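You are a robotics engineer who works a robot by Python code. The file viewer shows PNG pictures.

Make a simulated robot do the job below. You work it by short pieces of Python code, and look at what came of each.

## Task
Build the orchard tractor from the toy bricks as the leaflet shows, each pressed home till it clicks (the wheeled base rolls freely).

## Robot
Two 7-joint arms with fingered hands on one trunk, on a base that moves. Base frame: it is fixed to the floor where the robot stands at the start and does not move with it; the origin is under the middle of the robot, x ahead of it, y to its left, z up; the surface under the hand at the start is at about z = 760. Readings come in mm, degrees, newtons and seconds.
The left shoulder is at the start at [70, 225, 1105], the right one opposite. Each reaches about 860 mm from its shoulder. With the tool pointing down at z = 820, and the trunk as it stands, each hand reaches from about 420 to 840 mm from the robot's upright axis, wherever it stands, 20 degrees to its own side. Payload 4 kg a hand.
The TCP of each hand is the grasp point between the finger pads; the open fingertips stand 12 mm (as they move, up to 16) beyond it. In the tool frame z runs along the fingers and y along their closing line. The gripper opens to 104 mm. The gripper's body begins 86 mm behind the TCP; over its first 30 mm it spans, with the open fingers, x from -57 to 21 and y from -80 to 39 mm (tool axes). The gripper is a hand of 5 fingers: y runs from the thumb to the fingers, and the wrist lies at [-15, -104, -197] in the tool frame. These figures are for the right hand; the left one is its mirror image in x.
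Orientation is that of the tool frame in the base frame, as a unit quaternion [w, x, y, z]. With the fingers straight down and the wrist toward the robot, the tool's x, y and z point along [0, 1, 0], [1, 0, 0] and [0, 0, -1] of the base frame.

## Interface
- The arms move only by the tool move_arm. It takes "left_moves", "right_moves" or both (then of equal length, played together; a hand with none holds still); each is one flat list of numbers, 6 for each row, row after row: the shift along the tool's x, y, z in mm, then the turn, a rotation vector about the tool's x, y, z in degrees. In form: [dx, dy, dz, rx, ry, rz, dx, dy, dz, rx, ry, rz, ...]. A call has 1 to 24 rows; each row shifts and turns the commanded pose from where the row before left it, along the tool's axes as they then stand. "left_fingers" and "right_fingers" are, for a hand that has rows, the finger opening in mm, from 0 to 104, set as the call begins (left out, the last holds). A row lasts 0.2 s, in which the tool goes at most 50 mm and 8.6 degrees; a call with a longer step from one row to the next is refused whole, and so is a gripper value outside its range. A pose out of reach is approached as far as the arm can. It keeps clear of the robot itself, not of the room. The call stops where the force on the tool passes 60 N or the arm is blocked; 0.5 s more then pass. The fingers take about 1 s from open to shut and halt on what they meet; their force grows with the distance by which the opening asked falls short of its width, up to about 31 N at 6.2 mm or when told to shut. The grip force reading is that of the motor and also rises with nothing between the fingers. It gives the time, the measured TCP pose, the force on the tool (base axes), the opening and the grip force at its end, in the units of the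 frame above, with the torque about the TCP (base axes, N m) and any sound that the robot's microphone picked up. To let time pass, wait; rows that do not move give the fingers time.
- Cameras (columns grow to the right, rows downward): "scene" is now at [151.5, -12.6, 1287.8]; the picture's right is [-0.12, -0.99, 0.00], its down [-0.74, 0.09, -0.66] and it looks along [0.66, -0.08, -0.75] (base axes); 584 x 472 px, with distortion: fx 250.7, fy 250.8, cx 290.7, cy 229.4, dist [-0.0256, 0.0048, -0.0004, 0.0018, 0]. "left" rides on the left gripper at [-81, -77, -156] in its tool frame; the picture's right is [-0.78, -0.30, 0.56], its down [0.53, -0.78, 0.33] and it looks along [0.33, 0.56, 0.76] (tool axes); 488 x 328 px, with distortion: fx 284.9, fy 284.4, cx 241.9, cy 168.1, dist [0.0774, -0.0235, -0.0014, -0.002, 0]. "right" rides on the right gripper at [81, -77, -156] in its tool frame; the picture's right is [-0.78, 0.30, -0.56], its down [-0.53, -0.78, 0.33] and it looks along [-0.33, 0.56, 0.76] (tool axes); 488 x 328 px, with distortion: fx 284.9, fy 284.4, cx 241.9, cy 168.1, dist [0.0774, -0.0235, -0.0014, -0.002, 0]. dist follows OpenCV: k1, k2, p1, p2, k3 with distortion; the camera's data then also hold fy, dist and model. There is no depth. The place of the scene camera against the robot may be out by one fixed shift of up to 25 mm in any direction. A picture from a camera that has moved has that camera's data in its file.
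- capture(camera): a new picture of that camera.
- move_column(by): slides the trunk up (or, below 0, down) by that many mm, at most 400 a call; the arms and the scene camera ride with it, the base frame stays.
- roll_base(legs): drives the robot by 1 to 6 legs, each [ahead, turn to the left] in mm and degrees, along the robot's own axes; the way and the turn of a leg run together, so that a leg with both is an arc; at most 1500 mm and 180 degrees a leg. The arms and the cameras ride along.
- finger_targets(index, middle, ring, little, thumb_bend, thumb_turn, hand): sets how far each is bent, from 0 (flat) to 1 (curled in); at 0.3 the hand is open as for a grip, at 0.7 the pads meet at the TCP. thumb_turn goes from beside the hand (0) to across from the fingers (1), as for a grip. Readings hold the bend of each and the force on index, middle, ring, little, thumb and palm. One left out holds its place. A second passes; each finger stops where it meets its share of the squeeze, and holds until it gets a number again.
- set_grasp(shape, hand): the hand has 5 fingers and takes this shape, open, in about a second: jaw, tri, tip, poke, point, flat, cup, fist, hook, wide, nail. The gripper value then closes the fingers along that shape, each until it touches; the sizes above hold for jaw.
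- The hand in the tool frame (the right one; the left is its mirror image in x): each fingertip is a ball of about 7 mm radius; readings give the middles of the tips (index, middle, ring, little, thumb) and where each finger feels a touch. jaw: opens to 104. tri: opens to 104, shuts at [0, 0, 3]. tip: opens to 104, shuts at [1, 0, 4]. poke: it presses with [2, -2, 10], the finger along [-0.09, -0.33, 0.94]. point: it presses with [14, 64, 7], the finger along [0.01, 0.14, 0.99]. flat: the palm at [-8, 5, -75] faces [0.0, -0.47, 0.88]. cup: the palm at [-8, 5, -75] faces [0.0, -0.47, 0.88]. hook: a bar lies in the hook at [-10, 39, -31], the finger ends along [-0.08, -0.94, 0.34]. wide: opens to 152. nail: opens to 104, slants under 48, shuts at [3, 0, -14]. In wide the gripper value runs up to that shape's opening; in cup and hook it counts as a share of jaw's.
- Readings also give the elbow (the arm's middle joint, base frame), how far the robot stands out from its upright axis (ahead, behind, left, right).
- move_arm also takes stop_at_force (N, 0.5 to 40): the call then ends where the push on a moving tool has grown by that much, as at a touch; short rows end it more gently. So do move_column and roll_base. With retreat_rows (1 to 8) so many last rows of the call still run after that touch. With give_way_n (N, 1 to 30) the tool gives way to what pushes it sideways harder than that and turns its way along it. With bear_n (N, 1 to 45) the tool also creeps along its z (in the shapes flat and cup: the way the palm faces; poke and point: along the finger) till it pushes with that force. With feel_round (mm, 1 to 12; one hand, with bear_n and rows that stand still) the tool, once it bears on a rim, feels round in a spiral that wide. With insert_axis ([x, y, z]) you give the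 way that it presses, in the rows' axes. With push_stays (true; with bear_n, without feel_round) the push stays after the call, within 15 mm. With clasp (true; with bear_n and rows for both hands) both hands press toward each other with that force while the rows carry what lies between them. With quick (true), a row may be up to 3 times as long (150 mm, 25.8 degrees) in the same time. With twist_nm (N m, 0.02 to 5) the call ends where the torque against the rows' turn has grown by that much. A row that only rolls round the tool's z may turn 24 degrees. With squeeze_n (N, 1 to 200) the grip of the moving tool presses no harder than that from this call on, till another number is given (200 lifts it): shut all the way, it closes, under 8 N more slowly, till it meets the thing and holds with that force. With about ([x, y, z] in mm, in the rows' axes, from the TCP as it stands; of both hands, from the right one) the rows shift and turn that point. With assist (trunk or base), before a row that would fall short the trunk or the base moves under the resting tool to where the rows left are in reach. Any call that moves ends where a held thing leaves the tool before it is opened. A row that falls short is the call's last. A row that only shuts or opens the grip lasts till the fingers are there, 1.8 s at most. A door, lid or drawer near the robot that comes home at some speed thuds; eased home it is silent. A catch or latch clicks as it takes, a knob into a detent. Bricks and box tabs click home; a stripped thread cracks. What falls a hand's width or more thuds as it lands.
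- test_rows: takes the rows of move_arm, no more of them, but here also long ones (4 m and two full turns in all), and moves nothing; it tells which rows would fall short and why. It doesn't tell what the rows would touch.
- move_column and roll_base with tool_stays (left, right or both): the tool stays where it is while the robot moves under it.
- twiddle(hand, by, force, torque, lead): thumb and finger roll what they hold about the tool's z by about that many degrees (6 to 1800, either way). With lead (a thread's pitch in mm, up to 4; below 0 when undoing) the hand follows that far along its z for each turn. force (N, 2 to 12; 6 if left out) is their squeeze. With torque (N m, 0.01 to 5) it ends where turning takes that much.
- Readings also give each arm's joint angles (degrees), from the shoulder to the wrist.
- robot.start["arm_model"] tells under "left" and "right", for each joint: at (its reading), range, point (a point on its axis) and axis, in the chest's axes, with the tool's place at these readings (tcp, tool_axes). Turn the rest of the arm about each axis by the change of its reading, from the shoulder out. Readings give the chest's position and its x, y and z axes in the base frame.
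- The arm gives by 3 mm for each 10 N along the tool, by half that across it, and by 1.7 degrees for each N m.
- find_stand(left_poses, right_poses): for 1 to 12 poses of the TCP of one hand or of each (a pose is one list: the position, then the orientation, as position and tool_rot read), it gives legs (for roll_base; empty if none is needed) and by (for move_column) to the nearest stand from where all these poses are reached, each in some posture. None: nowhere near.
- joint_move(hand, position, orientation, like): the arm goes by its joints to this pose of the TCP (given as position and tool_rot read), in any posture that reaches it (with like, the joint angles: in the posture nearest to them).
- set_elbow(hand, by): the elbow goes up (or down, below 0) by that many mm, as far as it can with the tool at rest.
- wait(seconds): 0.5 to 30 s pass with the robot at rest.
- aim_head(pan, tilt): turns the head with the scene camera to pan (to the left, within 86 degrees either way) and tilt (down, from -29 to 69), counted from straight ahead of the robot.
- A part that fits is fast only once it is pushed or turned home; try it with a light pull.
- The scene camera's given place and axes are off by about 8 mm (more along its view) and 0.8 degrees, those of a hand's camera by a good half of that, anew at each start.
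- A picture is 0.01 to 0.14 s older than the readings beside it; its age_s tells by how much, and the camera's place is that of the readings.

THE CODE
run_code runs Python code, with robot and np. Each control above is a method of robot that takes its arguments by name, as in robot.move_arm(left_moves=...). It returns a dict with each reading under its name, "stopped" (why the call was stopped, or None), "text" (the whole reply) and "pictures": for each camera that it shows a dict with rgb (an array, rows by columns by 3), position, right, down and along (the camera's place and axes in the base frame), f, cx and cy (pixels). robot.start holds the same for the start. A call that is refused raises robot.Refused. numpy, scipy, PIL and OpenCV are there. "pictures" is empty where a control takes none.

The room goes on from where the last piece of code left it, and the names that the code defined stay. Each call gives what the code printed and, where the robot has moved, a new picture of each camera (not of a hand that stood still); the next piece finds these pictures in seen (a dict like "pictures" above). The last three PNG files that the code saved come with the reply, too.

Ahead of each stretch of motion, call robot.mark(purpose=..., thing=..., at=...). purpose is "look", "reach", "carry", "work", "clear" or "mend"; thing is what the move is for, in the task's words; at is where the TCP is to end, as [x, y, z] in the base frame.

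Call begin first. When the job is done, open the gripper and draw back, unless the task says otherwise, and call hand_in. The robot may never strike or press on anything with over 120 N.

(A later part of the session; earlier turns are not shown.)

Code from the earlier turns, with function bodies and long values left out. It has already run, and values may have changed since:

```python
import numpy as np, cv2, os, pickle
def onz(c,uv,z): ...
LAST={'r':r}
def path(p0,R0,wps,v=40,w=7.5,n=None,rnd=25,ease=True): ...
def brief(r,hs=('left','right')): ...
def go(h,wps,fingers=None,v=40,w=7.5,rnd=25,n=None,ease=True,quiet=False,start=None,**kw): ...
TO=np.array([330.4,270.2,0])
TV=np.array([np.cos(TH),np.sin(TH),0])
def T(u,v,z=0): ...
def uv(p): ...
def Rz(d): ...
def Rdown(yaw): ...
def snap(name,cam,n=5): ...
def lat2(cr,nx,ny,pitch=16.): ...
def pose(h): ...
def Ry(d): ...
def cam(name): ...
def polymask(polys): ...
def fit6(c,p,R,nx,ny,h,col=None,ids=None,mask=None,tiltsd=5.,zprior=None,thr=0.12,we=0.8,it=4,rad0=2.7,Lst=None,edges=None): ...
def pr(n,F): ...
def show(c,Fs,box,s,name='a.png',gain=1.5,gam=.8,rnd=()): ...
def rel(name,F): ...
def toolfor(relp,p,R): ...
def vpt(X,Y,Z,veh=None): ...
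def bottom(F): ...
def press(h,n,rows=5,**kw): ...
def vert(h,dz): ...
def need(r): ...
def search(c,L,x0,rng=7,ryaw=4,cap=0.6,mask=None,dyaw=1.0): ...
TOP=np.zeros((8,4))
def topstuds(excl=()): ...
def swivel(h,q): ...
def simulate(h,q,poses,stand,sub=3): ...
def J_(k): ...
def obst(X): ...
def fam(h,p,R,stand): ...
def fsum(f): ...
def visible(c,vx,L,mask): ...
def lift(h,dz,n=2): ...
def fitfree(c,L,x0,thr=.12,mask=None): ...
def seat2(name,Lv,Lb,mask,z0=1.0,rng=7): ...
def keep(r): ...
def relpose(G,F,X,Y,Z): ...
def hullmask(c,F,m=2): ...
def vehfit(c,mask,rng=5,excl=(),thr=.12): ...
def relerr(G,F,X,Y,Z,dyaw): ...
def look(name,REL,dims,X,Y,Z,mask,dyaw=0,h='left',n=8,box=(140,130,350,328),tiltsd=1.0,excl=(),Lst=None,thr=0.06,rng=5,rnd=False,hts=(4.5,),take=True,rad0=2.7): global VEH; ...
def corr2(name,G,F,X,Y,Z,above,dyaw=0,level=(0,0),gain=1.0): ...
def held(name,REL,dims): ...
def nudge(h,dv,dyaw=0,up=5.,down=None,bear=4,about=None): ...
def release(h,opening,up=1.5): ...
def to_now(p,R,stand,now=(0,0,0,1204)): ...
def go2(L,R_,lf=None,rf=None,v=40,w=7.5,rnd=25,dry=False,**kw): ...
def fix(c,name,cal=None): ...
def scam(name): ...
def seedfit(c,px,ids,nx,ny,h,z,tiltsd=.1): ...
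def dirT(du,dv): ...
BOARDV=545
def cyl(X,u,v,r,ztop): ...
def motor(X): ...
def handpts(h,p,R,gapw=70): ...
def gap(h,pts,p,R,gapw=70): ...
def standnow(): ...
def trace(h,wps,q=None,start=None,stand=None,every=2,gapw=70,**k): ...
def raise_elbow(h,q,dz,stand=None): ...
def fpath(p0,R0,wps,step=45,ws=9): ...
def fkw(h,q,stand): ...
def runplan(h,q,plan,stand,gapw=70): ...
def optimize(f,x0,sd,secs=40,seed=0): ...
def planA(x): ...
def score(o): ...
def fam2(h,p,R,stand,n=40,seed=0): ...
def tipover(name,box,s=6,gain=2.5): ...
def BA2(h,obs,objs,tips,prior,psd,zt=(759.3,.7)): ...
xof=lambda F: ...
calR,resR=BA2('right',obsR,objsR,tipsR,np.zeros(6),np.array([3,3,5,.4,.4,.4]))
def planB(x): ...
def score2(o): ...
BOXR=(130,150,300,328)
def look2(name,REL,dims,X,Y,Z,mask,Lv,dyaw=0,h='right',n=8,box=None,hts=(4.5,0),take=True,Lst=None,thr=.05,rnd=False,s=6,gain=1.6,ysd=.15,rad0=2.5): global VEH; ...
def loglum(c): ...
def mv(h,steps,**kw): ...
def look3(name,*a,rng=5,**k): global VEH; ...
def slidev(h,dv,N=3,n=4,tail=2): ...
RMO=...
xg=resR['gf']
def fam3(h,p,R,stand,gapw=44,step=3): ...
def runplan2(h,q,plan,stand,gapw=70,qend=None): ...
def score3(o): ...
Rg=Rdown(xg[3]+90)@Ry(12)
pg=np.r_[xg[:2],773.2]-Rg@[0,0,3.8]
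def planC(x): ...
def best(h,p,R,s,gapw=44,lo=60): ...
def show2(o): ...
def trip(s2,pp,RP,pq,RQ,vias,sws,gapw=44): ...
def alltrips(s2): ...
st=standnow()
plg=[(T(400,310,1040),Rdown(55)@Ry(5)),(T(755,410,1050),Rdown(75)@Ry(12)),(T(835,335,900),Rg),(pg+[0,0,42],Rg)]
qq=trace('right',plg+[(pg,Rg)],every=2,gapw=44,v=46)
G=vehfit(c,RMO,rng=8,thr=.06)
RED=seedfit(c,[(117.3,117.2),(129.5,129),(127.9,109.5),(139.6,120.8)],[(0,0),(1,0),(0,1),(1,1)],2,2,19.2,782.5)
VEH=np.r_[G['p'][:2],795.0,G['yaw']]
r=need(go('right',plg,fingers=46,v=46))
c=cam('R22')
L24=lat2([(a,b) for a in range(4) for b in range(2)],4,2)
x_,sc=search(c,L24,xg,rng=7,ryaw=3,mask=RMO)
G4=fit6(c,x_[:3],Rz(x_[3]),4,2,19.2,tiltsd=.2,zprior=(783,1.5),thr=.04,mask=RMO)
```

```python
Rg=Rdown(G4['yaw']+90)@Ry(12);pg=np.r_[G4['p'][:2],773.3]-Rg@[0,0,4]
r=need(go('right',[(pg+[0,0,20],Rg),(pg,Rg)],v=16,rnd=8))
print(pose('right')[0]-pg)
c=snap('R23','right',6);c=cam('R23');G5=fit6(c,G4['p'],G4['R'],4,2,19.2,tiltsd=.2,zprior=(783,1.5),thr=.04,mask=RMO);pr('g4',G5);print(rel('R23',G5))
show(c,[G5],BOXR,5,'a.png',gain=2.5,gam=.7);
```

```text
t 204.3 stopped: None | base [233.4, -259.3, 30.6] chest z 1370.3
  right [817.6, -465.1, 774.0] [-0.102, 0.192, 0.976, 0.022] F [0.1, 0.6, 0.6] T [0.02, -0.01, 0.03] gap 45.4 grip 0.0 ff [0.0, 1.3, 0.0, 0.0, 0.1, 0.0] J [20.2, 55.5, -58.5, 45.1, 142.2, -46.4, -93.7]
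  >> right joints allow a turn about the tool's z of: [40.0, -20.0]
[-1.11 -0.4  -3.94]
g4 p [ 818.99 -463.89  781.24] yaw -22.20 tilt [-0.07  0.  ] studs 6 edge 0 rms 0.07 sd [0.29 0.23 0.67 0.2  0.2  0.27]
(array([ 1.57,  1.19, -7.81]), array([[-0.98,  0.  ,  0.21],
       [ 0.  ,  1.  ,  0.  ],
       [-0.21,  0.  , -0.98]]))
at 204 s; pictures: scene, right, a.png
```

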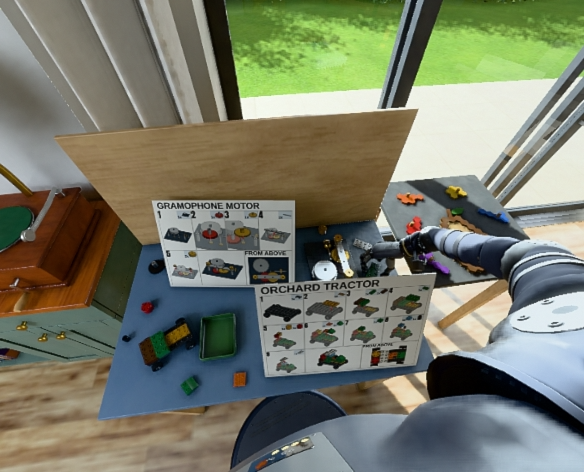

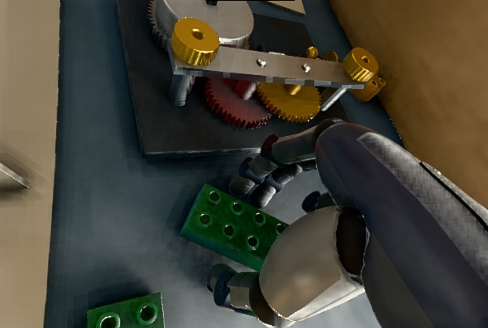

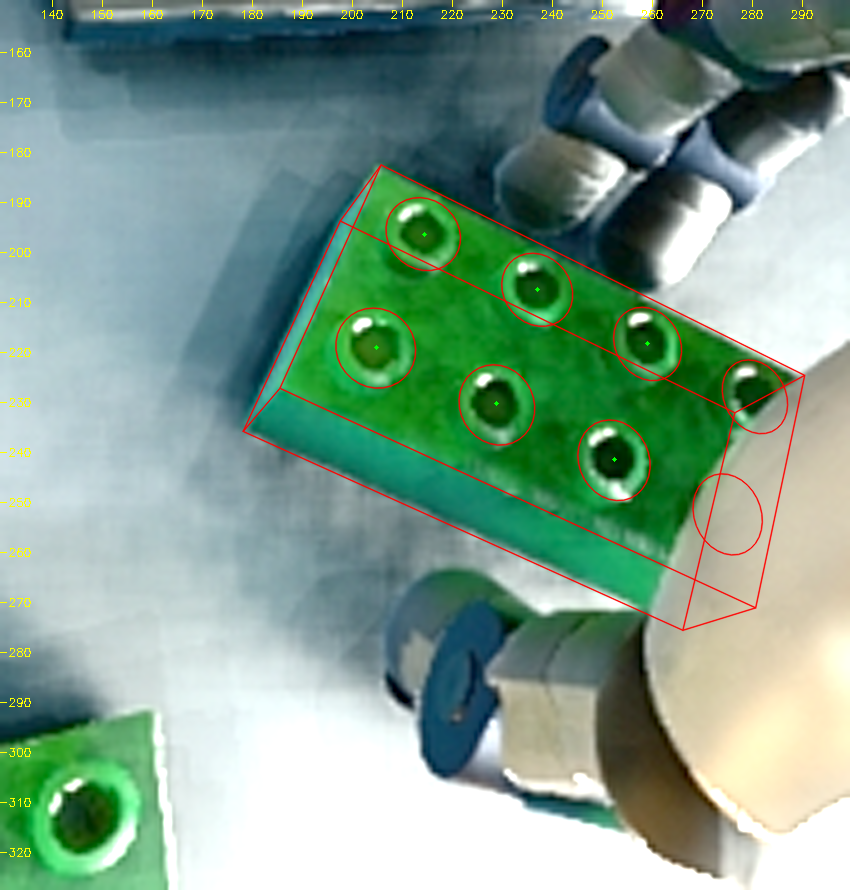

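```python
r=need(keep(robot.move_arm(right_moves=vert('right',3.6))));print(r['right_position'])
r=need(keep(robot.move_arm(right_moves=[0]*6,right_fingers=15,squeeze_n=22)));brief(r,('right',));print(r['right_fingertips'],r.get('right_touch'))
c=snap('R24','right',6);c=cam('R24')
RM32=polymask([[(208,255),(232,253),(256,268),(260,250),(285,222),(300,200),(316,190),(314,130),(345,118),(488,215),(488,328),(208,328)],[(224,192),(240,158),(270,128),(345,116),(320,162),(290,184),(268,208),(255,210),(232,198)]])
G6=fit6(c,G5['p'],G5['R'],4,2,19.2,tiltsd=2,zprior=(782,2),thr=.04,mask=RM32);pr('g4',G6);RELG4=rel('R24',G6);print(RELG4)
show(c,[G6],BOXR,5,'a.png',gain=2.5,gam=.7);
```

```text
[818.2, -465.4, 776.5]
t 206.1 stopped: None | base [233.4, -259.3, 30.6] chest z 1370.3
  right [818.0, -465.5, 776.7] [-0.102, 0.192, 0.976, 0.021] F [0.6, -0.4, 0.6] T [-0.01, 0.04, 0.0] gap 22.1 grip 22.4 ff [11.4, 9.8, 0.0, 0.0, 21.3, 0.0] J [20.1, 56.1, -58.5, 46.0, 142.1, -46.2, -93.2]
  >> right joints allow a turn about the tool's z of: [40.0, -20.0]
[[7.6, 19.1, 4.9], [-8.9, 19.0, 4.3], [-25.5, -7.1, -61.6], [-35.4, -7.3, -66.6], [0.2, -21.3, 3.5]] [[7.4, 15.2, 4.7], [-8.8, 15.2, 3.6], None, None, [-0.2, -17.7, 2.4]]
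g4 p [ 818.14 -466.17  782.64] yaw -21.34 tilt [0.13 1.02] studs 6 edge 0 rms 0.12 sd [0.37 0.28 0.87 1.08 1.   0.4 ]
(array([ 0.85, -0.62, -5.67]), array([[-0.98,  0.01,  0.21],
       [ 0.02,  1.  ,  0.02],
       [-0.21,  0.02, -0.98]]))
at 206 s; pictures: scene, right, a.png
```

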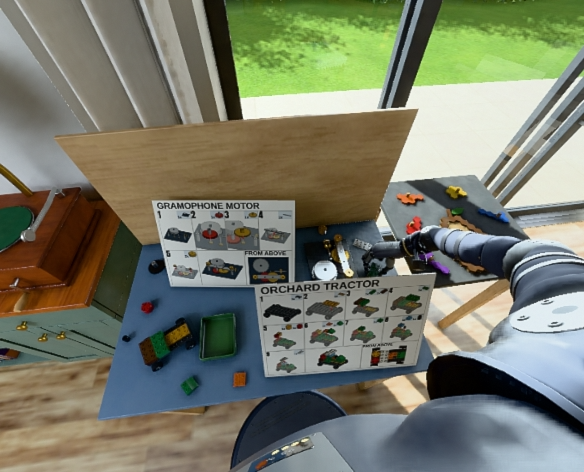

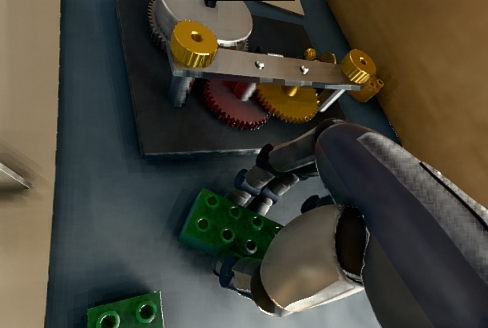

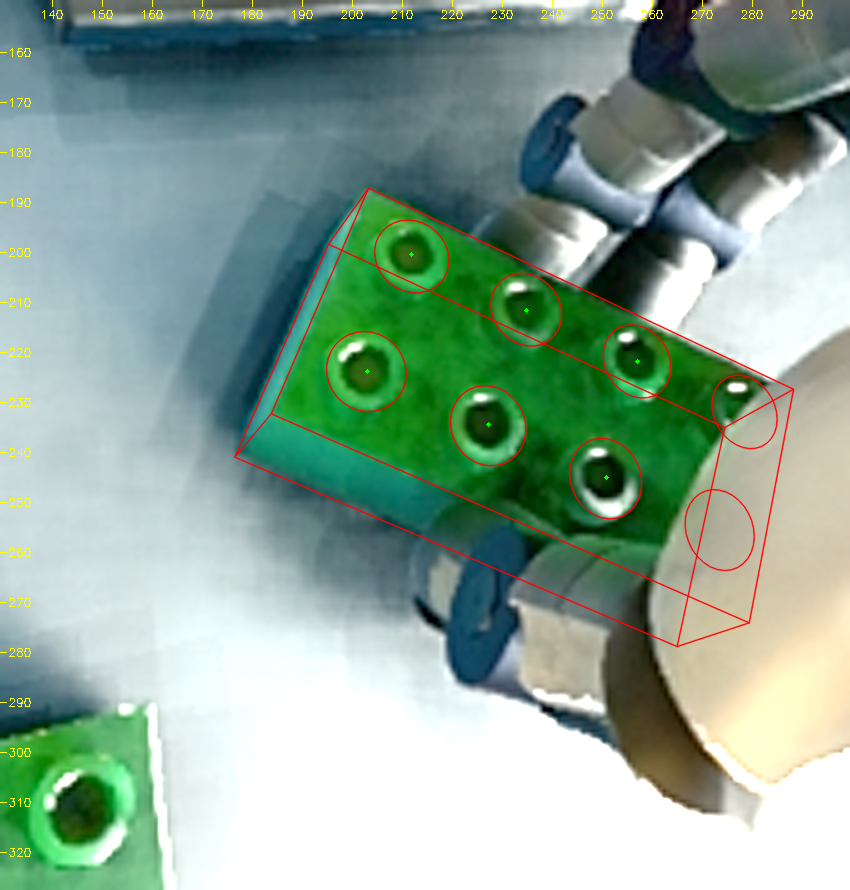

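```python
G6=fit6(c,G5['p'],G5['R'],4,2,19.2,tiltsd=.3,zprior=(782.5,1),thr=.04,mask=RM32);RELG4=rel('R24',G6);print(RELG4)
# green 2x2 seen here
x_,sc=search(c,lat2([(0,0),(0,1),(1,0),(1,1)],2,2),np.r_[T(859,227,783),13],rng=9,ryaw=12);print(x_,uv(x_[:3]),sc,[uv(k).round(1) for k in onz(c,[(109,322),(147,312.5)],783)])
pV,RV=toolfor(RELG4,vpt(32,0,25.6),Rz(VEH[3]));p,R=pose('right')
wps=[(p+[0,0,45],R),(T(835,335,900),R),(T(750,400,1050),R),(T(330,300,1030),Rdown(48)@Ry(12)),(pV+[0,0,42],RV)]
qq=trace('right',wps+[(pV,RV)],every=2,gapw=44,v=46);print(len(path(p,R,wps,v=46)))
```

```text
(array([ 0.83, -0.58, -5.61]), array([[-0.98,  0.02,  0.21],
       [ 0.02,  1.  ,  0.  ],
       [-0.21,  0.01, -0.98]]))
[ 742.48 -519.39  783.      1.  ] [861.5  226.01 783.  ] 0.6 [array([855.4, 235.7, 783. ]), array([856.4, 251.4, 783. ])]
0 [825. 312. 798.] q [ 19  61 -59  53 142 -44 -90] e 0 sw 111 elbow [ 932.   77. 1207.] (50, 54, 43)
2 [833. 331. 885.] q [ 23  73 -60  67 140 -44 -79] e 0 sw 112 elbow [ 965.   73. 1268.] (110, 60, 91)
4 [801. 361. 961.] q [ 33  77 -61  76 130 -47 -63] e 0 sw 105 elbow [ 971.   79. 1299.] (144, 106, 141)
6 [ 759.  393. 1033.] q [ 45  76 -60  81 119 -53 -47] e 0 sw 95 elbow [ 966.   93. 1310.] (112, 75, 197)
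8 [ 677.  383. 1047.] q [ 49  74 -63  94 104 -46 -24] e 0 sw 91 elbow [ 957.  105. 1305.] (129, 86, 216)
10 [ 590.  362. 1042.] q [ 52  67 -67 103  83 -43   4] e 0 sw 87 elbow [ 934.  129. 1287.] (158, 50, 226)
12 [ 504.  341. 1038.] q [ 53  57 -69 108  62 -48  29] e 0 sw 80 elbow [ 890.  161. 1258.] (172, 64, 237)
14 [ 417.  321. 1034.] q [ 53  43 -70 108  47 -56  47] e 0 sw 72 elbow [ 825.  188. 1224.] (146, 91, 277)
16 [ 332.  298. 1026.] q [ 53  28 -72 102  35 -64  58] e 0 sw 65 elbow [ 745.  201. 1196.] (120, 100, 334)
18 [279. 258. 967.] q [ 47  18 -76  95  22 -64  67] e 0 sw 59 elbow [ 691.  179. 1157.] (79, 90, 345)
20 [228. 216. 906.] q [ 42   7 -79  83  11 -62  75] e 0 sw 52 elbow [ 637.  144. 1126.] (38, 91, 365)
22 [188. 183. 837.] q [ 36  -4 -82  65   2 -55  82] e 0 sw 47 elbow [ 584.  100. 1108.] (40, 120, 381)
23 [188. 183. 815.] q [ 35  -6 -83  60   0 -51  83] e 0 sw 46 elbow [ 578.   92. 1106.] (38, 116, 374)
min gaps (arm, hand, motor) [37 42 43] max err 0.3
23
at 206 s; pictures: none, as the robot has not moved
```

```python
robot.mark(purpose='carry',thing='green 2x4 brick',at=[float(k) for k in pV])
r=need(go('right',wps,v=46));print(r['right_elbow'],uv(r['right_elbow']))
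F,G,Fs=look('R25',RELG4,(4,2,19.2),32,0,6.4,RM32,dyaw=0,h='right',box=(90,130,300,328),hts=(),rng=6,thr=.05);print(rel('R25',F))
```

```text
t 211.5 stopped: None | base [233.4, -259.3, 30.6] chest z 1370.2
  right [547.1, 127.6, 859.3] [-0.096, 0.423, 0.9, 0.043] F [0.4, 0.4, 0.2] T [0.03, 0.01, 0.01] gap 21.7 grip 22.3 ff [11.3, 10.4, 0.0, 0.0, 21.8, 0.0] J [39.8, -3.5, -85.6, 69.3, 5.6, -58.2, 83.5]
  >> right joints allow a turn about the tool's z of: [20.0, -70.0]
[573.0, -275.3, 1119.4] [ 585.81  115.1  1119.4 ]
veh p [528.66 151.98 794.88] yaw -49.65 tilt [0.06 0.1 ] studs 18 edge 0 rms 0.12 sd [0.13 0.14 0.37 0.26 0.3  0.11]
FREE [-1.2  -1.78 42.59] yaw 0.95 tilt [-0.13  0.32] n 6 rms 0.07 sdz 0.8 | by hand pose height 43.8
(array([ 0.74, -0.1 , -4.44]), array([[-0.98,  0.03,  0.21],
       [ 0.03,  1.  ,  0.01],
       [-0.21,  0.01, -0.98]]))
at 211 s; pictures: scene, right, a.png
```

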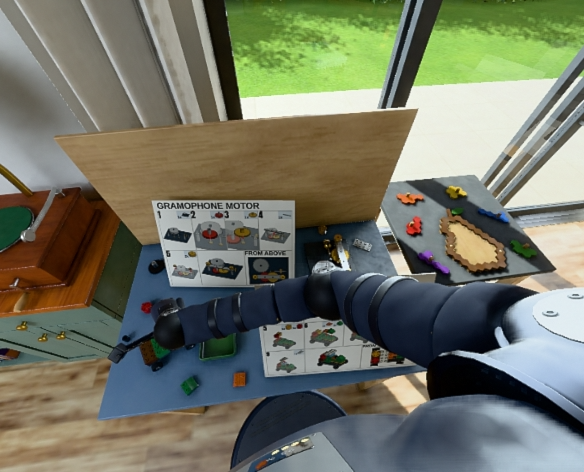

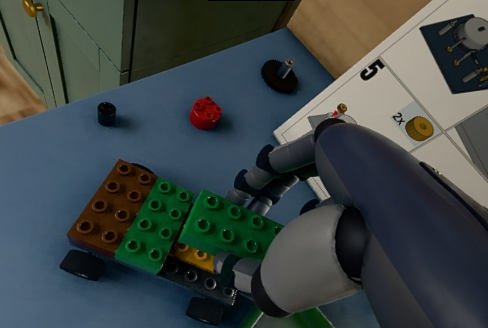

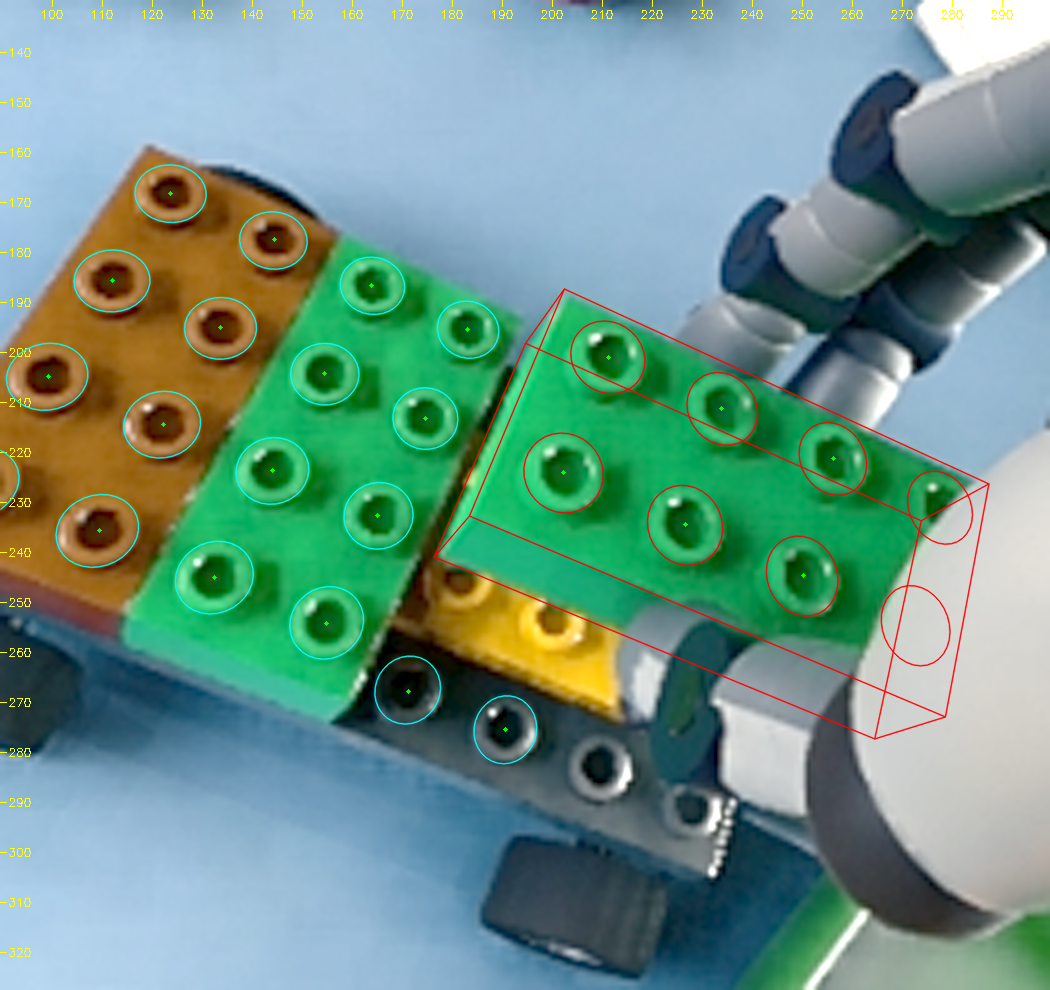

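```python
RELG4=((RELG4[0]+rel('R25',F)[0])/2,rel('R25',F)[1]);Fh=held('R25',RELG4,(4,2,19.2))
s,t=corr2('R25',G,Fh,33.6,0,6.4,9,dyaw=0,level=(.5,.5))
r=need(go('right',[(t[0]+[0,0,16],t[1]),t],v=14,start=s,rnd=5))
F,G,Fs=look('R26',RELG4,(4,2,19.2),32,0,6.4,RM32,dyaw=0,h='right',box=(90,130,300,328),hts=(6,8,10),rng=4,thr=.05);print(rel('R26',F))
```

```text
t 212.6 stopped: None | base [233.4, -259.3, 30.6] chest z 1370.2
  right [549.8, 126.5, 821.3] [-0.095, 0.43, 0.897, 0.042] F [-0.1, 0.4, 0.2] T [0.04, -0.02, 0.0] gap 21.7 grip 22.0 ff [11.3, 10.5, 0.0, 0.1, 21.6, 0.0] J [37.3, -5.5, -85.7, 61.2, 2.5, -52.4, 85.0]
  >> right joints allow a turn about the tool's z of: [10.0, -90.0]
veh p [529.44 152.63 794.36] yaw -49.66 tilt [0.06 0.07] studs 18 edge 0 rms 0.22 sd [0.13 0.15 0.32 0.25 0.28 0.1 ]
FREE [ 2.3  -0.95  5.59] yaw 0.10 tilt [-0.29  0.56] n 6 rms 0.07 sdz 0.8 | by hand pose height 6.1
  if at 6.0: [ 2.07 -0.95  6.  ] yaw 0.21 tilt [-0.    0.15] rms 0.09
  if at 8.0: [ 1.43 -1.88  7.99] yaw 0.27 tilt [0.25 0.35] rms 0.25
  if at 10.0: [ 0.8  -2.81  9.99] yaw 0.30 tilt [0.43 0.52] rms 0.46
(array([ 0.77, -0.13, -4.51]), array([[-0.98,  0.03,  0.21],
       [ 0.03,  1.  ,  0.01],
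       [-0.21,  0.01, -0.98]]))
at 213 s; pictures: scene, right, a.png
```

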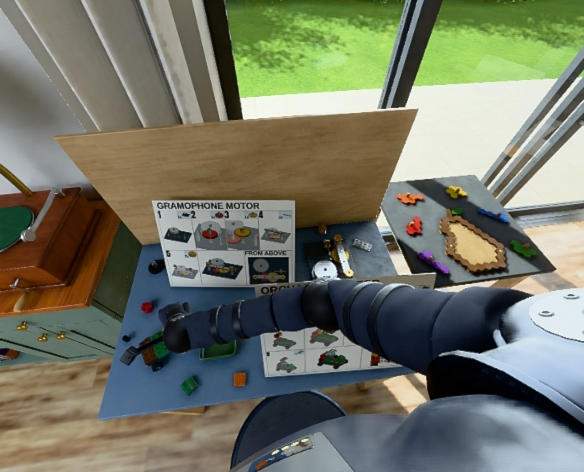

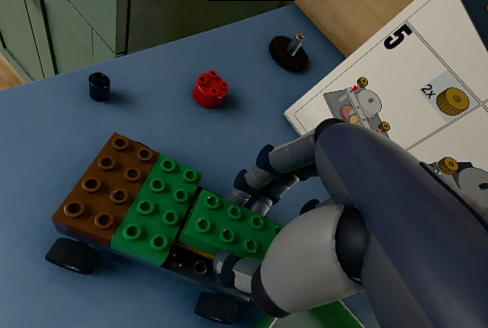

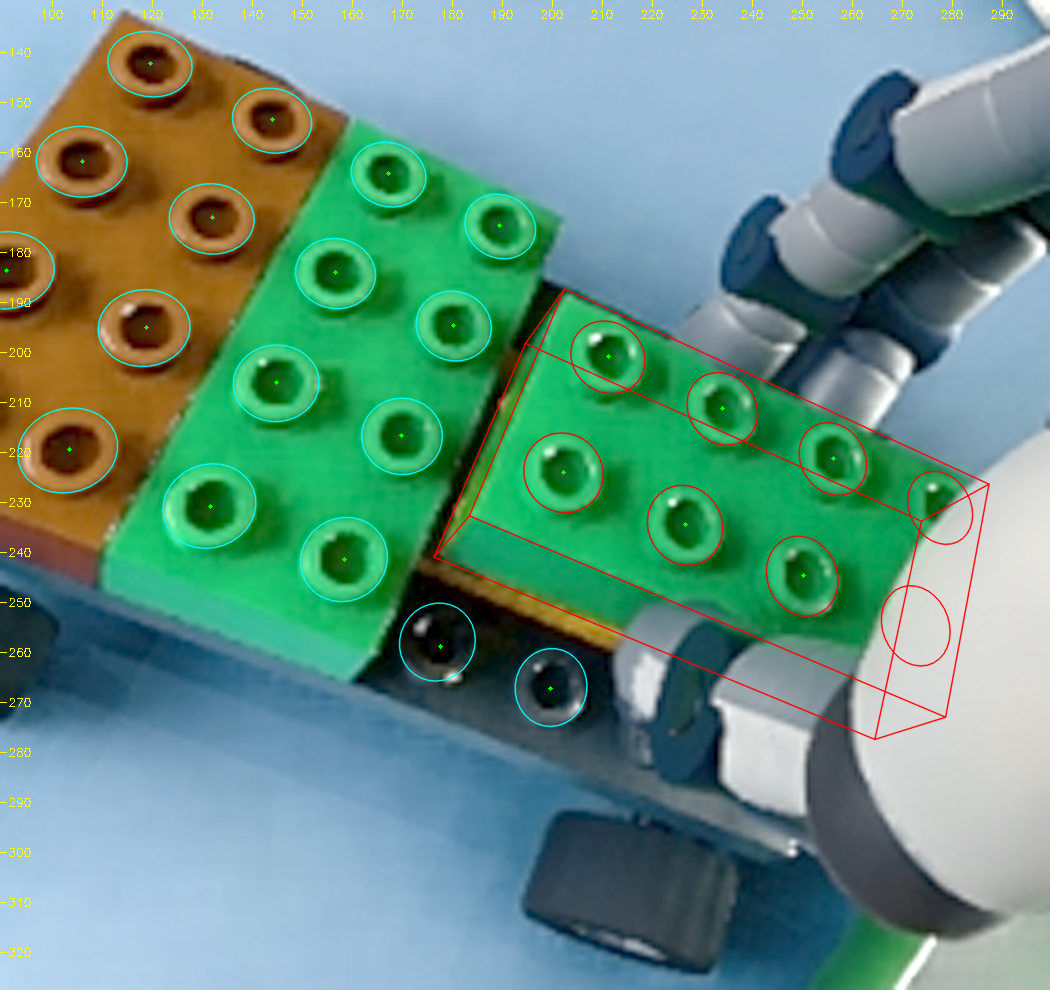

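```python
RELG4=rel('R26',F)
robot.mark(purpose='work',thing='green 2x4 brick: seat and press home',at=[float(k) for k in pV])
mv('right',[(-.7,.3,.3),(-.7,.3,0),(-.6,.2,0)])
p=pose('right')[0];r=need(press('right',3,rows=3));print(pose('right')[0]-p)
F,G,Fs=look('R27',RELG4,(4,2,19.2),32,0,6.4,RM32,dyaw=0,h='right',box=(90,130,300,328),hts=(4.5,3.5),rng=4,thr=.05)
```

```text
moved [-1.32  0.68  2.28] F [-0.1, 0.6, 0.0] thumb [0.2, -21.3, 3.5]
t 214.4 stopped: None | base [233.4, -259.3, 30.6] chest z 1370.2
  right [548.6, 127.6, 819.4] [-0.095, 0.429, 0.897, 0.044] F [0.3, 0.2, 0.4] T [0.0, 0.02, 0.03] gap 21.7 grip 22.4 ff [11.6, 10.2, 0.0, 0.0, 21.7, 0.0] J [37.2, -5.8, -85.6, 60.5, 2.3, -51.9, 85.0]
  >> right joints allow a turn about the tool's z of: [10.0, -90.0]
[[7.6, 19.1, 4.9], [-8.9, 19.0, 4.3], [-25.2, -3.8, -64.7], [-36.9, -6.2, -70.3], [0.2, -21.3, 3.5]] [[8.7, 15.2, 4.4], [-9.2, 14.7, 4.0], None, None, [0.0, -16.0, 3.3]]
[-1.33 -0.4  -4.1 ]
veh p [528.18 151.91 794.07] yaw -49.57 tilt [-0.14 -0.05] studs 17 edge 0 rms 0.27 sd [0.15 0.19 0.41 0.3  0.31 0.11]
FREE [ 0.61 -0.21  4.28] yaw -0.10 tilt [0.35 0.65] n 6 rms 0.08 sdz 0.8 | by hand pose height 4.0
  if at 4.5: [ 0.61 -0.09  4.5 ] yaw -0.12 tilt [0.21 0.16] rms 0.10
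  if at 3.5: [0.93 0.37 3.5 ] yaw -0.15 tilt [0.07 0.05] rms 0.12
at 215 s; pictures: scene, a.png
```

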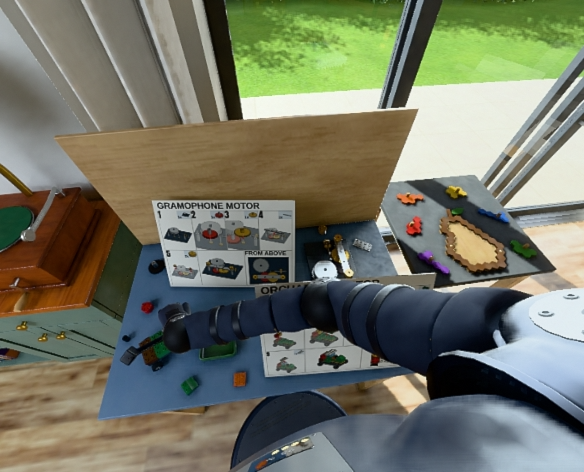

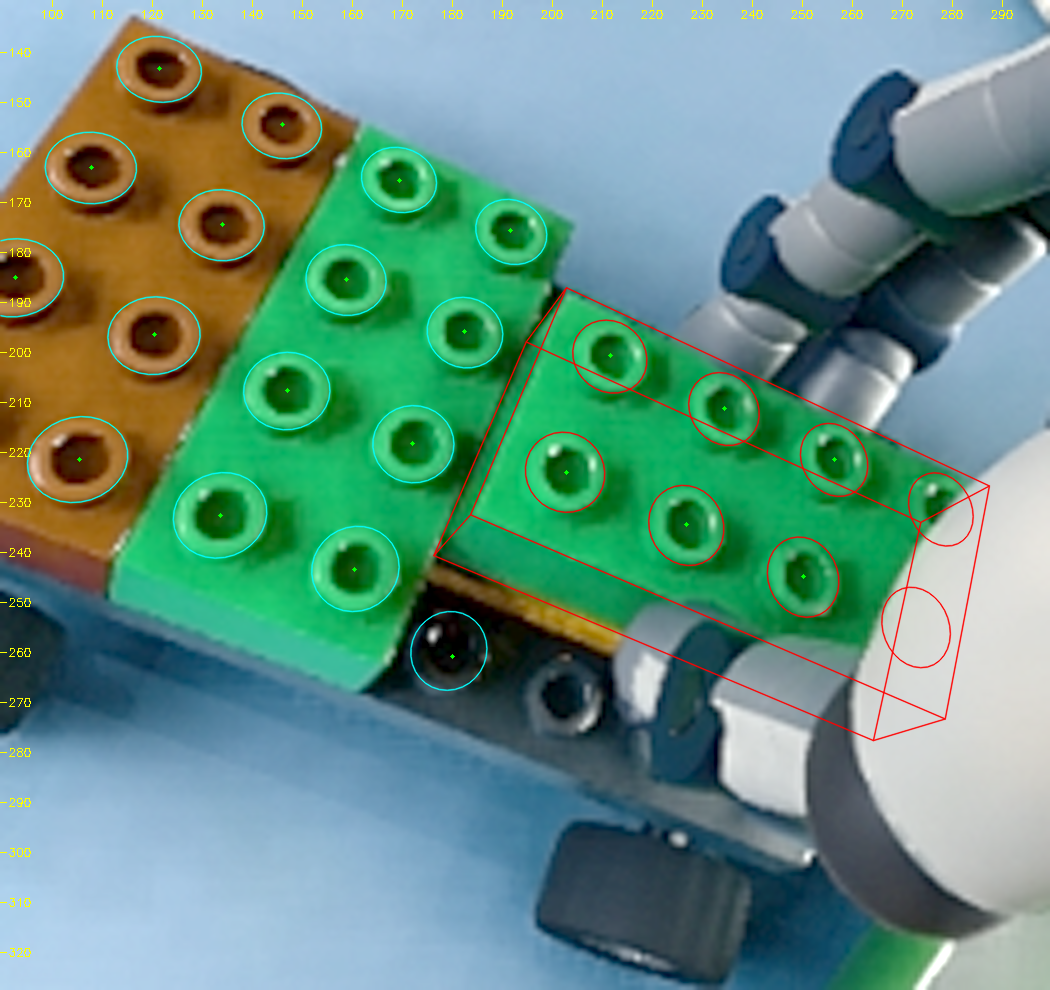

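```python
p=pose('right')[0];r=press('right',28,rows=8);print(pose('right')[0]-p)
F,G,Fs=look('R28',RELG4,(4,2,19.2),32,0,6.4,RM32,dyaw=0,h='right',box=(90,130,300,328),hts=(4.5,2,0),rng=7,thr=.05)
```

```text
!!! 216.4 heard: click
t 216.4 stopped: None | base [233.4, -259.3, 30.6] chest z 1369.3
  right [546.9, 132.1, 812.7] [-0.099, 0.429, 0.896, 0.052] F [-1.2, -1.7, 26.9] T [-0.03, 0.09, 0.03] gap 24.6 grip 22.1 ff [12.1, 11.0, 0.1, 0.0, 25.7, 0.0] J [36.4, -7.2, -85.2, 57.0, 0.8, -49.0, 85.7]
  >> right joints allow a turn about the tool's z of: [0.0, -80.0]
  >> heard: click
[[7.9, 17.7, 3.8], [-8.4, 17.7, 2.9], [-25.2, -3.8, -64.7], [-36.9, -6.2, -70.3], [0.1, -22.4, 3.2]] [[8.1, 13.7, 4.3], [-8.9, 14.1, 3.4], None, None, [0.5, -17.9, 2.8]]
[-1.79  4.75 -6.48]
veh p [526.12 155.44 793.96] yaw -49.66 tilt [-0.06 -0.23] studs 12 edge 0 rms 0.07 sd [0.15 0.24 0.49 0.36 0.32 0.12]
FREE [-0.25  0.15 -0.15] yaw 0.11 tilt [ 0.45 -0.11] n 6 rms 0.07 sdz 0.7 | by hand pose height -2.2
  if at 4.5: [-1.37 -2.    4.49] yaw 0.17 tilt [0.33 0.37] rms 0.51
  if at 2.0: [-0.7  -0.86  1.99] yaw 0.12 tilt [0.25 0.18] rms 0.24
  if at 0.0: [-0.13  0.07 -0.  ] yaw 0.01 tilt [ 0.11 -0.04] rms 0.07
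at 216 s; pictures: scene, right, a.png
```

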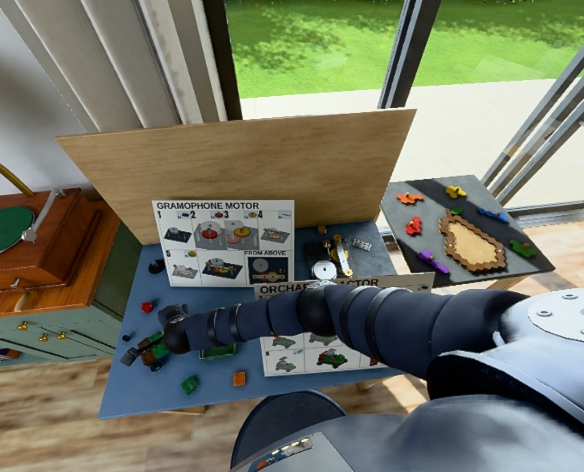

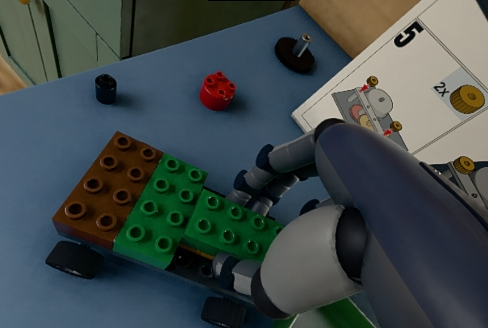

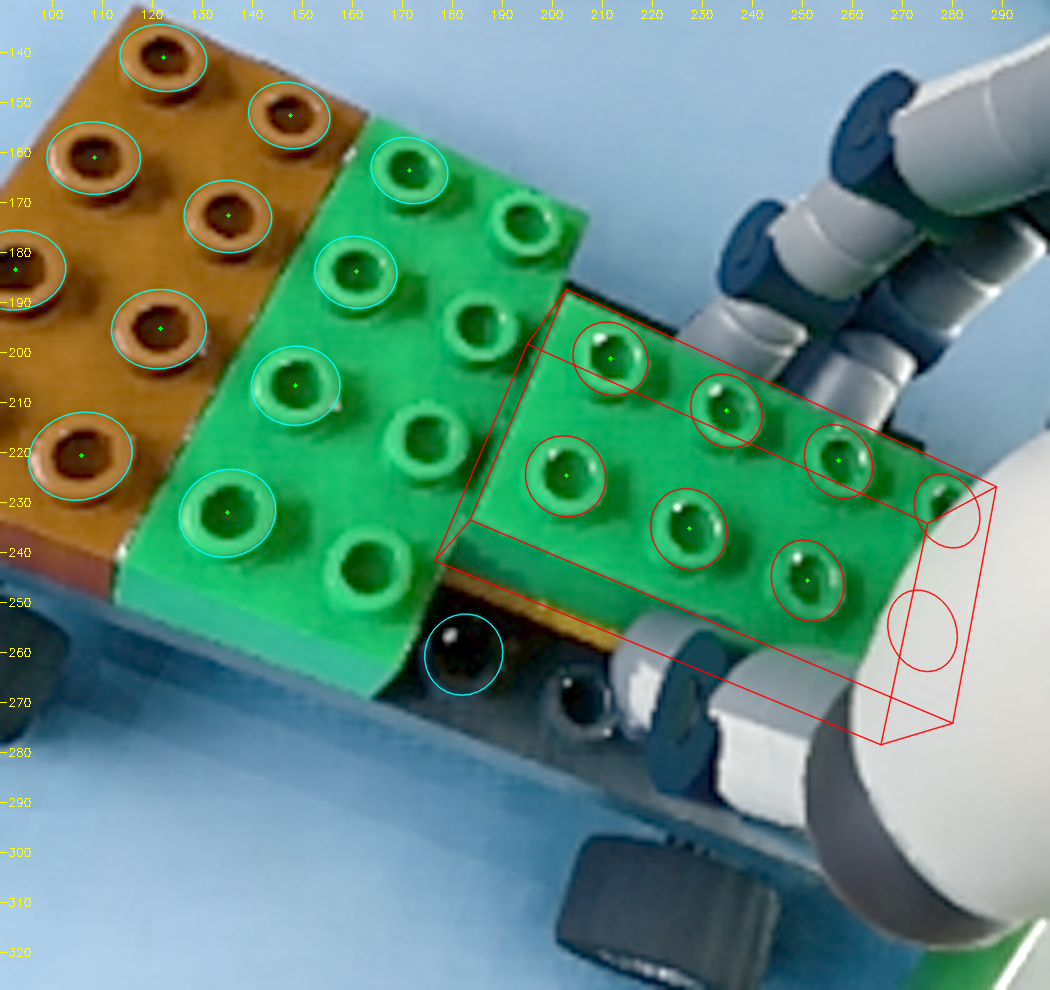

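```python
TOP[4:8,1:3]=25.6
p,R=pose('right')
robot.mark(purpose='clear',thing='green 2x4 brick',at=[float(k) for k in p+[0,0,45]])
release('right',46)
lift('right',42,n=2)
RM46=polymask([[(204,262),(232,262),(256,270),(260,250),(285,222),(300,200),(316,190),(314,130),(345,118),(488,215),(488,328),(204,328)],[(226,186),(238,156),(270,126),(345,116),(320,162),(290,184),(266,211),(250,211),(228,196)]])
c=snap('R29','right',8);c=cam('R29');G=vehfit(c,RM46,rng=7,thr=.06);pr('veh',G);VEH=np.r_[G['p'][:2],795.0,G['yaw']]
xy=resR['yr'];st=standnow()
for yw in(105,117,127,137):
    for ro in(18,22,26,30):
        R_=Rdown(yw)@Ry(-ro);p_=np.r_[xy[:2],773.5]-R_@[0,0,4];H,rad=handpts('right',p_,R_,44);g=BOARDV-(H-TO)@TV-rad
        w=p_+R_@[-15,-104,-197];sh=fkw('right',np.array(LAST['r']['right_joint angles']),st)[2][1]
        print(yw,ro,'board %.0f (pt %d)'%(g.min(),g.argmin()),'motor %.0f'%(motor(H)-rad).min(),'wrist',uv(w).round(),'dist now %.0f, at -75: %.0f, at -120: %.0f'%tuple(np.linalg.norm(w-sh+[0,0,d]) for d in(0,75,120)))
```

```text
t 217.5 stopped: None | base [233.5, -259.3, 30.6] chest z 1370.6
  right [550.2, 128.8, 813.8] [-0.095, 0.432, 0.896, 0.046] F [0.4, -0.5, 2.4] T [0.04, -0.03, 0.04] gap 22.8 grip 22.1 ff [11.3, 10.1, 0.0, 0.0, 21.6, 0.0] J [36.4, -6.3, -84.9, 59.1, 1.1, -51.0, 85.2]
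  >> right joints allow a turn about the tool's z of: [10.0, -90.0]
[[7.9, 17.7, 3.8], [-9.1, 18.6, 3.2], [-25.2, -3.8, -64.7], [-36.9, -6.2, -70.3], [-0.9, -22.0, 3.0]] [[8.4, 14.1, 3.8], [-9.0, 15.4, 2.6], None, None, [-0.6, -17.0, 2.7]]
t 219.5 stopped: None | base [233.4, -259.3, 30.6] chest z 1370.8
  right [549.9, 126.6, 814.7] [-0.096, 0.433, 0.895, 0.045] F [-0.2, -0.2, -0.1] T [-0.01, -0.01, -0.01] gap 45.8 grip 0.0 ff [0.0, 0.0, 0.0, 0.0, 0.0, 0.0] J [36.4, -6.2, -84.8, 59.2, 1.1, -51.1, 85.1]
  >> right joints allow a turn about the tool's z of: [10.0, -90.0]
veh p [529.18 150.75 794.11] yaw -49.70 tilt [-0.    0.23] studs 25 edge 0 rms 0.21 sd [0.12 0.12 0.23 0.26 0.28 0.09]
105 18 board -8 (pt 13) motor 27 wrist [793. 472. 969.] dist now 685, at -75: 644, at -120: 622
105 22 board -4 (pt 13) motor 21 wrist [794. 459. 965.] dist now 677, at -75: 635, at -120: 612
105 26 board -1 (pt 13) motor 16 wrist [794. 446. 961.] dist now 669, at -75: 626, at -120: 603
105 30 board 3 (pt 13) motor 10 wrist [794. 433. 955.] dist now 663, at -75: 619, at -120: 595
117 18 board -3 (pt 13) motor 25 wrist [800. 495. 969.] dist now 705, at -75: 665, at -120: 644
117 22 board 1 (pt 13) motor 22 wrist [803. 482. 965.] dist now 697, at -75: 656, at -120: 634
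117 26 board 4 (pt 13) motor 19 wrist [806. 469. 961.] dist now 690, at -75: 648, at -120: 626
117 30 board 8 (pt 13) motor 16 wrist [810. 457. 955.] dist now 684, at -75: 641, at -120: 619
127 18 board -18 (pt 22) motor 17 wrist [802. 515. 969.] dist now 721, at -75: 682, at -120: 662
127 22 board -6 (pt 22) motor 14 wrist [807. 503. 965.] dist now 714, at -75: 674, at -120: 653
127 26 board 6 (pt 22) motor 11 wrist [813. 491. 961.] dist now 708, at -75: 667, at -120: 646
127 30 board 8 (pt 4) motor 8 wrist [818. 479. 955.] dist now 703, at -75: 661, at -120: 639
137 18 board -38 (pt 22) motor 12 wrist [800. 535. 969.] dist now 737, at -75: 699, at -120: 679
137 22 board -27 (pt 22) motor 8 wrist [808. 524. 965.] dist now 731, at -75: 692, at -120: 672
137 26 board -16 (pt 22) motor 5 wrist [815. 513. 961.] dist now 726, at -75: 687, at -120: 666
137 30 board -5 (pt 22) motor 2 wrist [822. 502. 955.] dist now 722, at -75: 682, at -120: 660
at 220 s; pictures: scene, right
```

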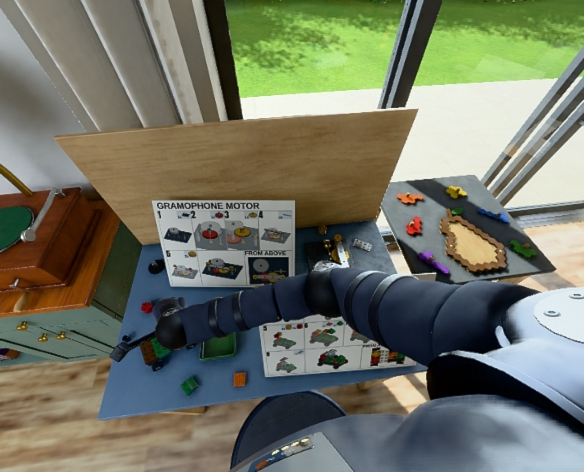

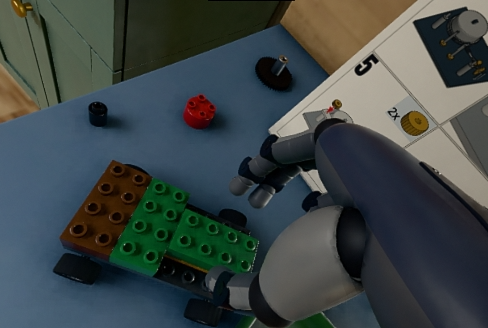

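```python
qn=np.array(LAST['r']['right_joint angles']);yy=115
Ry_=Rdown(yy)@Ry(-27);py=np.r_[xy[:2],773.6]-Ry_@[0,0,4];prey=py+[0,0,42]-TV*12
for dzc in(-80,-100,-120):
  s2=(st[0],st[1],st[2],st[3]+dzc)
  print(dzc,fsum(fam('right',py,Ry_,s2)))
  for v2 in((690,440,1060,105,-15),(690,420,1050,110,-20)):
    pl1=[(T(400,310,1040),Rdown(65)@Ry(0)),(T(*v2[:3]),Rdown(v2[3])@Ry(v2[4]))]
    o1=runplan2('right',qn,pl1,st,44);pl2=[(T(688,488,885),Ry_),(prey,Ry_),(py,Ry_)]
    o2=runplan2('right',o1[4],pl2,s2,44);print('  ',show2(o1),int(-swivel('right',o1[4])),show2(o2),int(-swivel('right',o2[4])))
```

```text
-80 q4 14 hand 4 | -129:28 -94:28 -59:28 -24:26 10:23 45:28 77:28 109:28 109:28
   ([36, 38, 10, 0], [70, 70, -83, 83, 118, -50, -81], 19) 94 ([28, 24, -9, 0], [52, 33, -71, 16, 137, -58, -143], 28) 89
   ([36, 44, 7, 0], [68, 73, -86, 89, 120, -45, -89], 24) 98 ([28, 24, -9, 0], [53, 33, -74, 16, 140, -58, -144], 28) 91
-100 q4 28 hand 4 | -128:28 -92:28 -57:8 -21:-17 13:-20 47:-5 79:21 108:28 115:28
   ([36, 38, 10, 0], [70, 70, -83, 83, 118, -50, -81], 19) 94 ([28, 24, 4, 0], [52, 40, -73, 29, 136, -54, -137], 20) 91
   ([36, 44, 7, 0], [68, 73, -86, 89, 120, -45, -89], 24) 98 ([28, 24, 4, 0], [53, 40, -76, 29, 138, -53, -137], 20) 94
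-120 q4 36 hand 4 | -135:28 -99:28 -64:-2 -29:-40 6:-46 40:-33 72:0 100:28 113:28
   ([36, 38, 10, 0], [70, 70, -83, 83, 118, -50, -81], 19) 94 ([26, 24, 12, 0], [53, 44, -74, 37, 135, -52, -132], 16) 92
   ([36, 44, 7, 0], [68, 73, -86, 89, 120, -45, -89], 24) 98 ([28, 24, 12, 0], [54, 44, -77, 37, 137, -51, -133], 16) 94
at 220 s; pictures: none, as the robot has not moved
```

```python
robot.mark(purpose='reach',thing='yellow round 2x2 brick',at=[float(k) for k in py])
pl1=[(T(400,310,1040),Rdown(65)),(T(690,422,1050),Rdown(110)@Ry(-20))]
trace('right',pl1,every=3,gapw=46,v=46)
r=need(go('right',pl1,v=46));qn=np.array(r['right_joint angles']);print(-swivel('right',qn))
s2=(st[0],st[1],st[2],st[3]-105);pl2=[(T(688,488,885),Ry_),(prey,Ry_)]
qq=trace('right',pl2+[(py,Ry_)],q=qn,stand=s2,every=1,gapw=46,v=35)
```

```text
0 [204. 191. 870.] q [ 42   0 -87  75   8 -60  84] e 0 sw 55 elbow [ 603.  135. 1127.] (38, 112, 378)
3 [295. 246. 949.] q [ 53  20 -87  97  23 -62  68] e 0 sw 69 elbow [ 698.  198. 1181.] (69, 71, 331)
6 [ 386.  301. 1027.] q [ 65  37 -86 108  42 -57  47] e 0 sw 80 elbow [ 786.  221. 1256.] (154, 79, 290)
9 [ 505.  351. 1044.] q [ 71  57 -90 109  63 -40   7] e 0 sw 91 elbow [ 884.  185. 1307.] (189, 76, 238)
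12 [ 628.  398. 1048.] q [ 71  70 -89  98 104 -37 -60] e 0 sw 97 elbow [ 939.  137. 1328.] (136, 47, 219)
14 [ 690.  422. 1050.] q [ 68  73 -84  89 119 -45 -89] e 0 sw 97 elbow [ 950.  124. 1329.] (108, 89, 215)
min gaps (arm, hand, motor) [ 38  46 214] max err 0.2
t 224.0 stopped: None | base [233.4, -259.3, 30.6] chest z 1371.6
  right [898.6, -303.3, 1051.9] [0.173, -0.173, 0.969, 0.031] F [-0.7, 0.7, 0.6] T [0.02, 0.01, -0.01] gap 45.8 grip 0.0 ff [0.0, 0.0, 0.0, 0.1, 0.0, 0.0] J [67.1, 72.0, -83.4, 87.9, 118.7, -45.8, -88.6]
  >> right joints allow a turn about the tool's z of: [30.0, -140.0]
96.71327114957151
0 [685. 438. 934.] q [ 66  70 -83  84 120 -45 -93] e 0 sw 96 elbow [ 940.  135. 1214.] (95, 74, 100)
1 [687. 461. 912.] q [  63   66  -82   77  124  -45 -102] e 0 sw 96 elbow [ 925.  147. 1199.] (76, 54, 78)
2 [688. 483. 887.] q [  60   61  -79   68  128  -46 -112] e 0 sw 96 elbow [ 908.  159. 1180.] (59, 36, 63)
3 [688. 494. 857.] q [  57   57  -78   60  130  -47 -118] e 0 sw 95 elbow [ 888.  168. 1161.] (48, 25, 50)
4 [688. 502. 825.] q [  54   52  -77   51  133  -48 -124] e 0 sw 95 elbow [ 867.  176. 1141.] (41, 17, 31)
5 [688. 510. 793.] q [  53   45  -75   40  135  -51 -131] e 0 sw 93 elbow [ 836.  184. 1120.] (33, 9, 25)
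6 [688. 514. 777.] q [  52   41  -74   31  136  -53 -135] e 0 sw 92 elbow [ 814.  190. 1110.] (28, 4, 20)
min gaps (arm, hand, motor) [28  4 20] max err 0.3
at 224 s; pictures: scene, right
```

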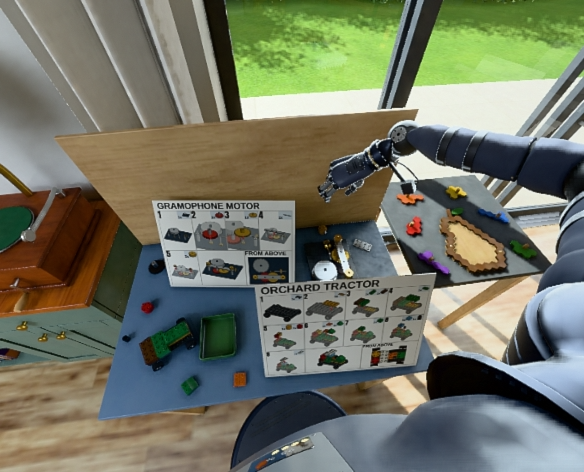

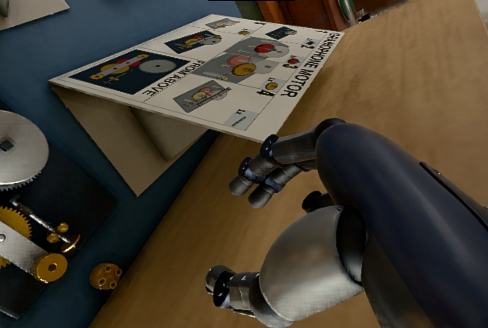

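```python
r=need(keep(robot.move_column(by=-105)));brief(r,('right',))
r=need(go('right',pl2,v=35));print(r['right_elbow'],-swivel('right',np.array(r['right_joint angles'])))
c=snap('R30','right',8);c=cam('R30');L22=lat2([(0,0),(0,1),(1,0),(1,1)],2,2)
x_,sc=search(c,L22,xy,rng=6,ryaw=4,mask=RM46);Y1=fit6(c,x_[:3],Rz(x_[3]),2,2,19.2,tiltsd=.1,zprior=(782.8,1),thr=.04,mask=RM46);pr('yr',Y1);print(uv(Y1['p']),sc)
show(c,[Y1],(120,150,300,328),5,'a.png',gain=2.5,gam=.7,rnd=(0,));trace('right',[(py,Ry_)],every=1,gapw=46);
```

```text
t 225.8 stopped: None | base [233.4, -259.3, 30.6] chest z 1264.3
  right [898.2, -302.6, 946.6] [0.173, -0.173, 0.969, 0.03] F [0.4, -0.5, 0.3] T [-0.02, -0.04, -0.06] gap 45.8 grip 0.0 ff [0.0, 0.0, 0.1, 0.1, 0.0, 0.1] J [68.5, 72.0, -84.9, 87.9, 119.0, -45.7, -88.5]
t 227.5 stopped: None | base [233.4, -259.3, 30.6] chest z 1264.2
  right [971.2, -287.6, 816.5] [0.225, -0.211, 0.95, 0.05] F [0.6, 0.0, -0.6] T [0.01, -0.04, -0.01] gap 45.8 grip 0.1 ff [0.1, 0.1, 0.1, 0.0, 0.0, 0.0] J [54.3, 50.5, -77.0, 49.9, 133.3, -47.9, -125.2]
  >> right joints allow a turn about the tool's z of: [360.0, -100.0]
[693.3, -531.6, 1138.8] 95.26262424891895
yr p [ 986.86 -287.58  782.19] yaw -63.66 tilt [-0.    0.01] studs 4 edge 0 rms 0.11 sd [0.77 0.86 0.92 0.1  0.1  0.56]
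[689.89 515.85 782.19] 2.3871636
0 [685. 504. 807.] q [  54   48  -76   46  134  -49 -127] e 0 sw 94 elbow [ 852.  179. 1130.] (38, 15, 28)
1 [687. 511. 787.] q [  53   44  -75   37  136  -52 -133] e 0 sw 93 elbow [ 829.  186. 1116.] (31, 8, 23)
2 [688. 514. 777.] q [  53   41  -74   31  136  -53 -135] e 0 sw 92 elbow [ 813.  190. 1110.] (28, 4, 20)
min gaps (arm, hand, motor) [28  4 20] max err 0.2
at 227 s; pictures: scene, right, left, a.png
```

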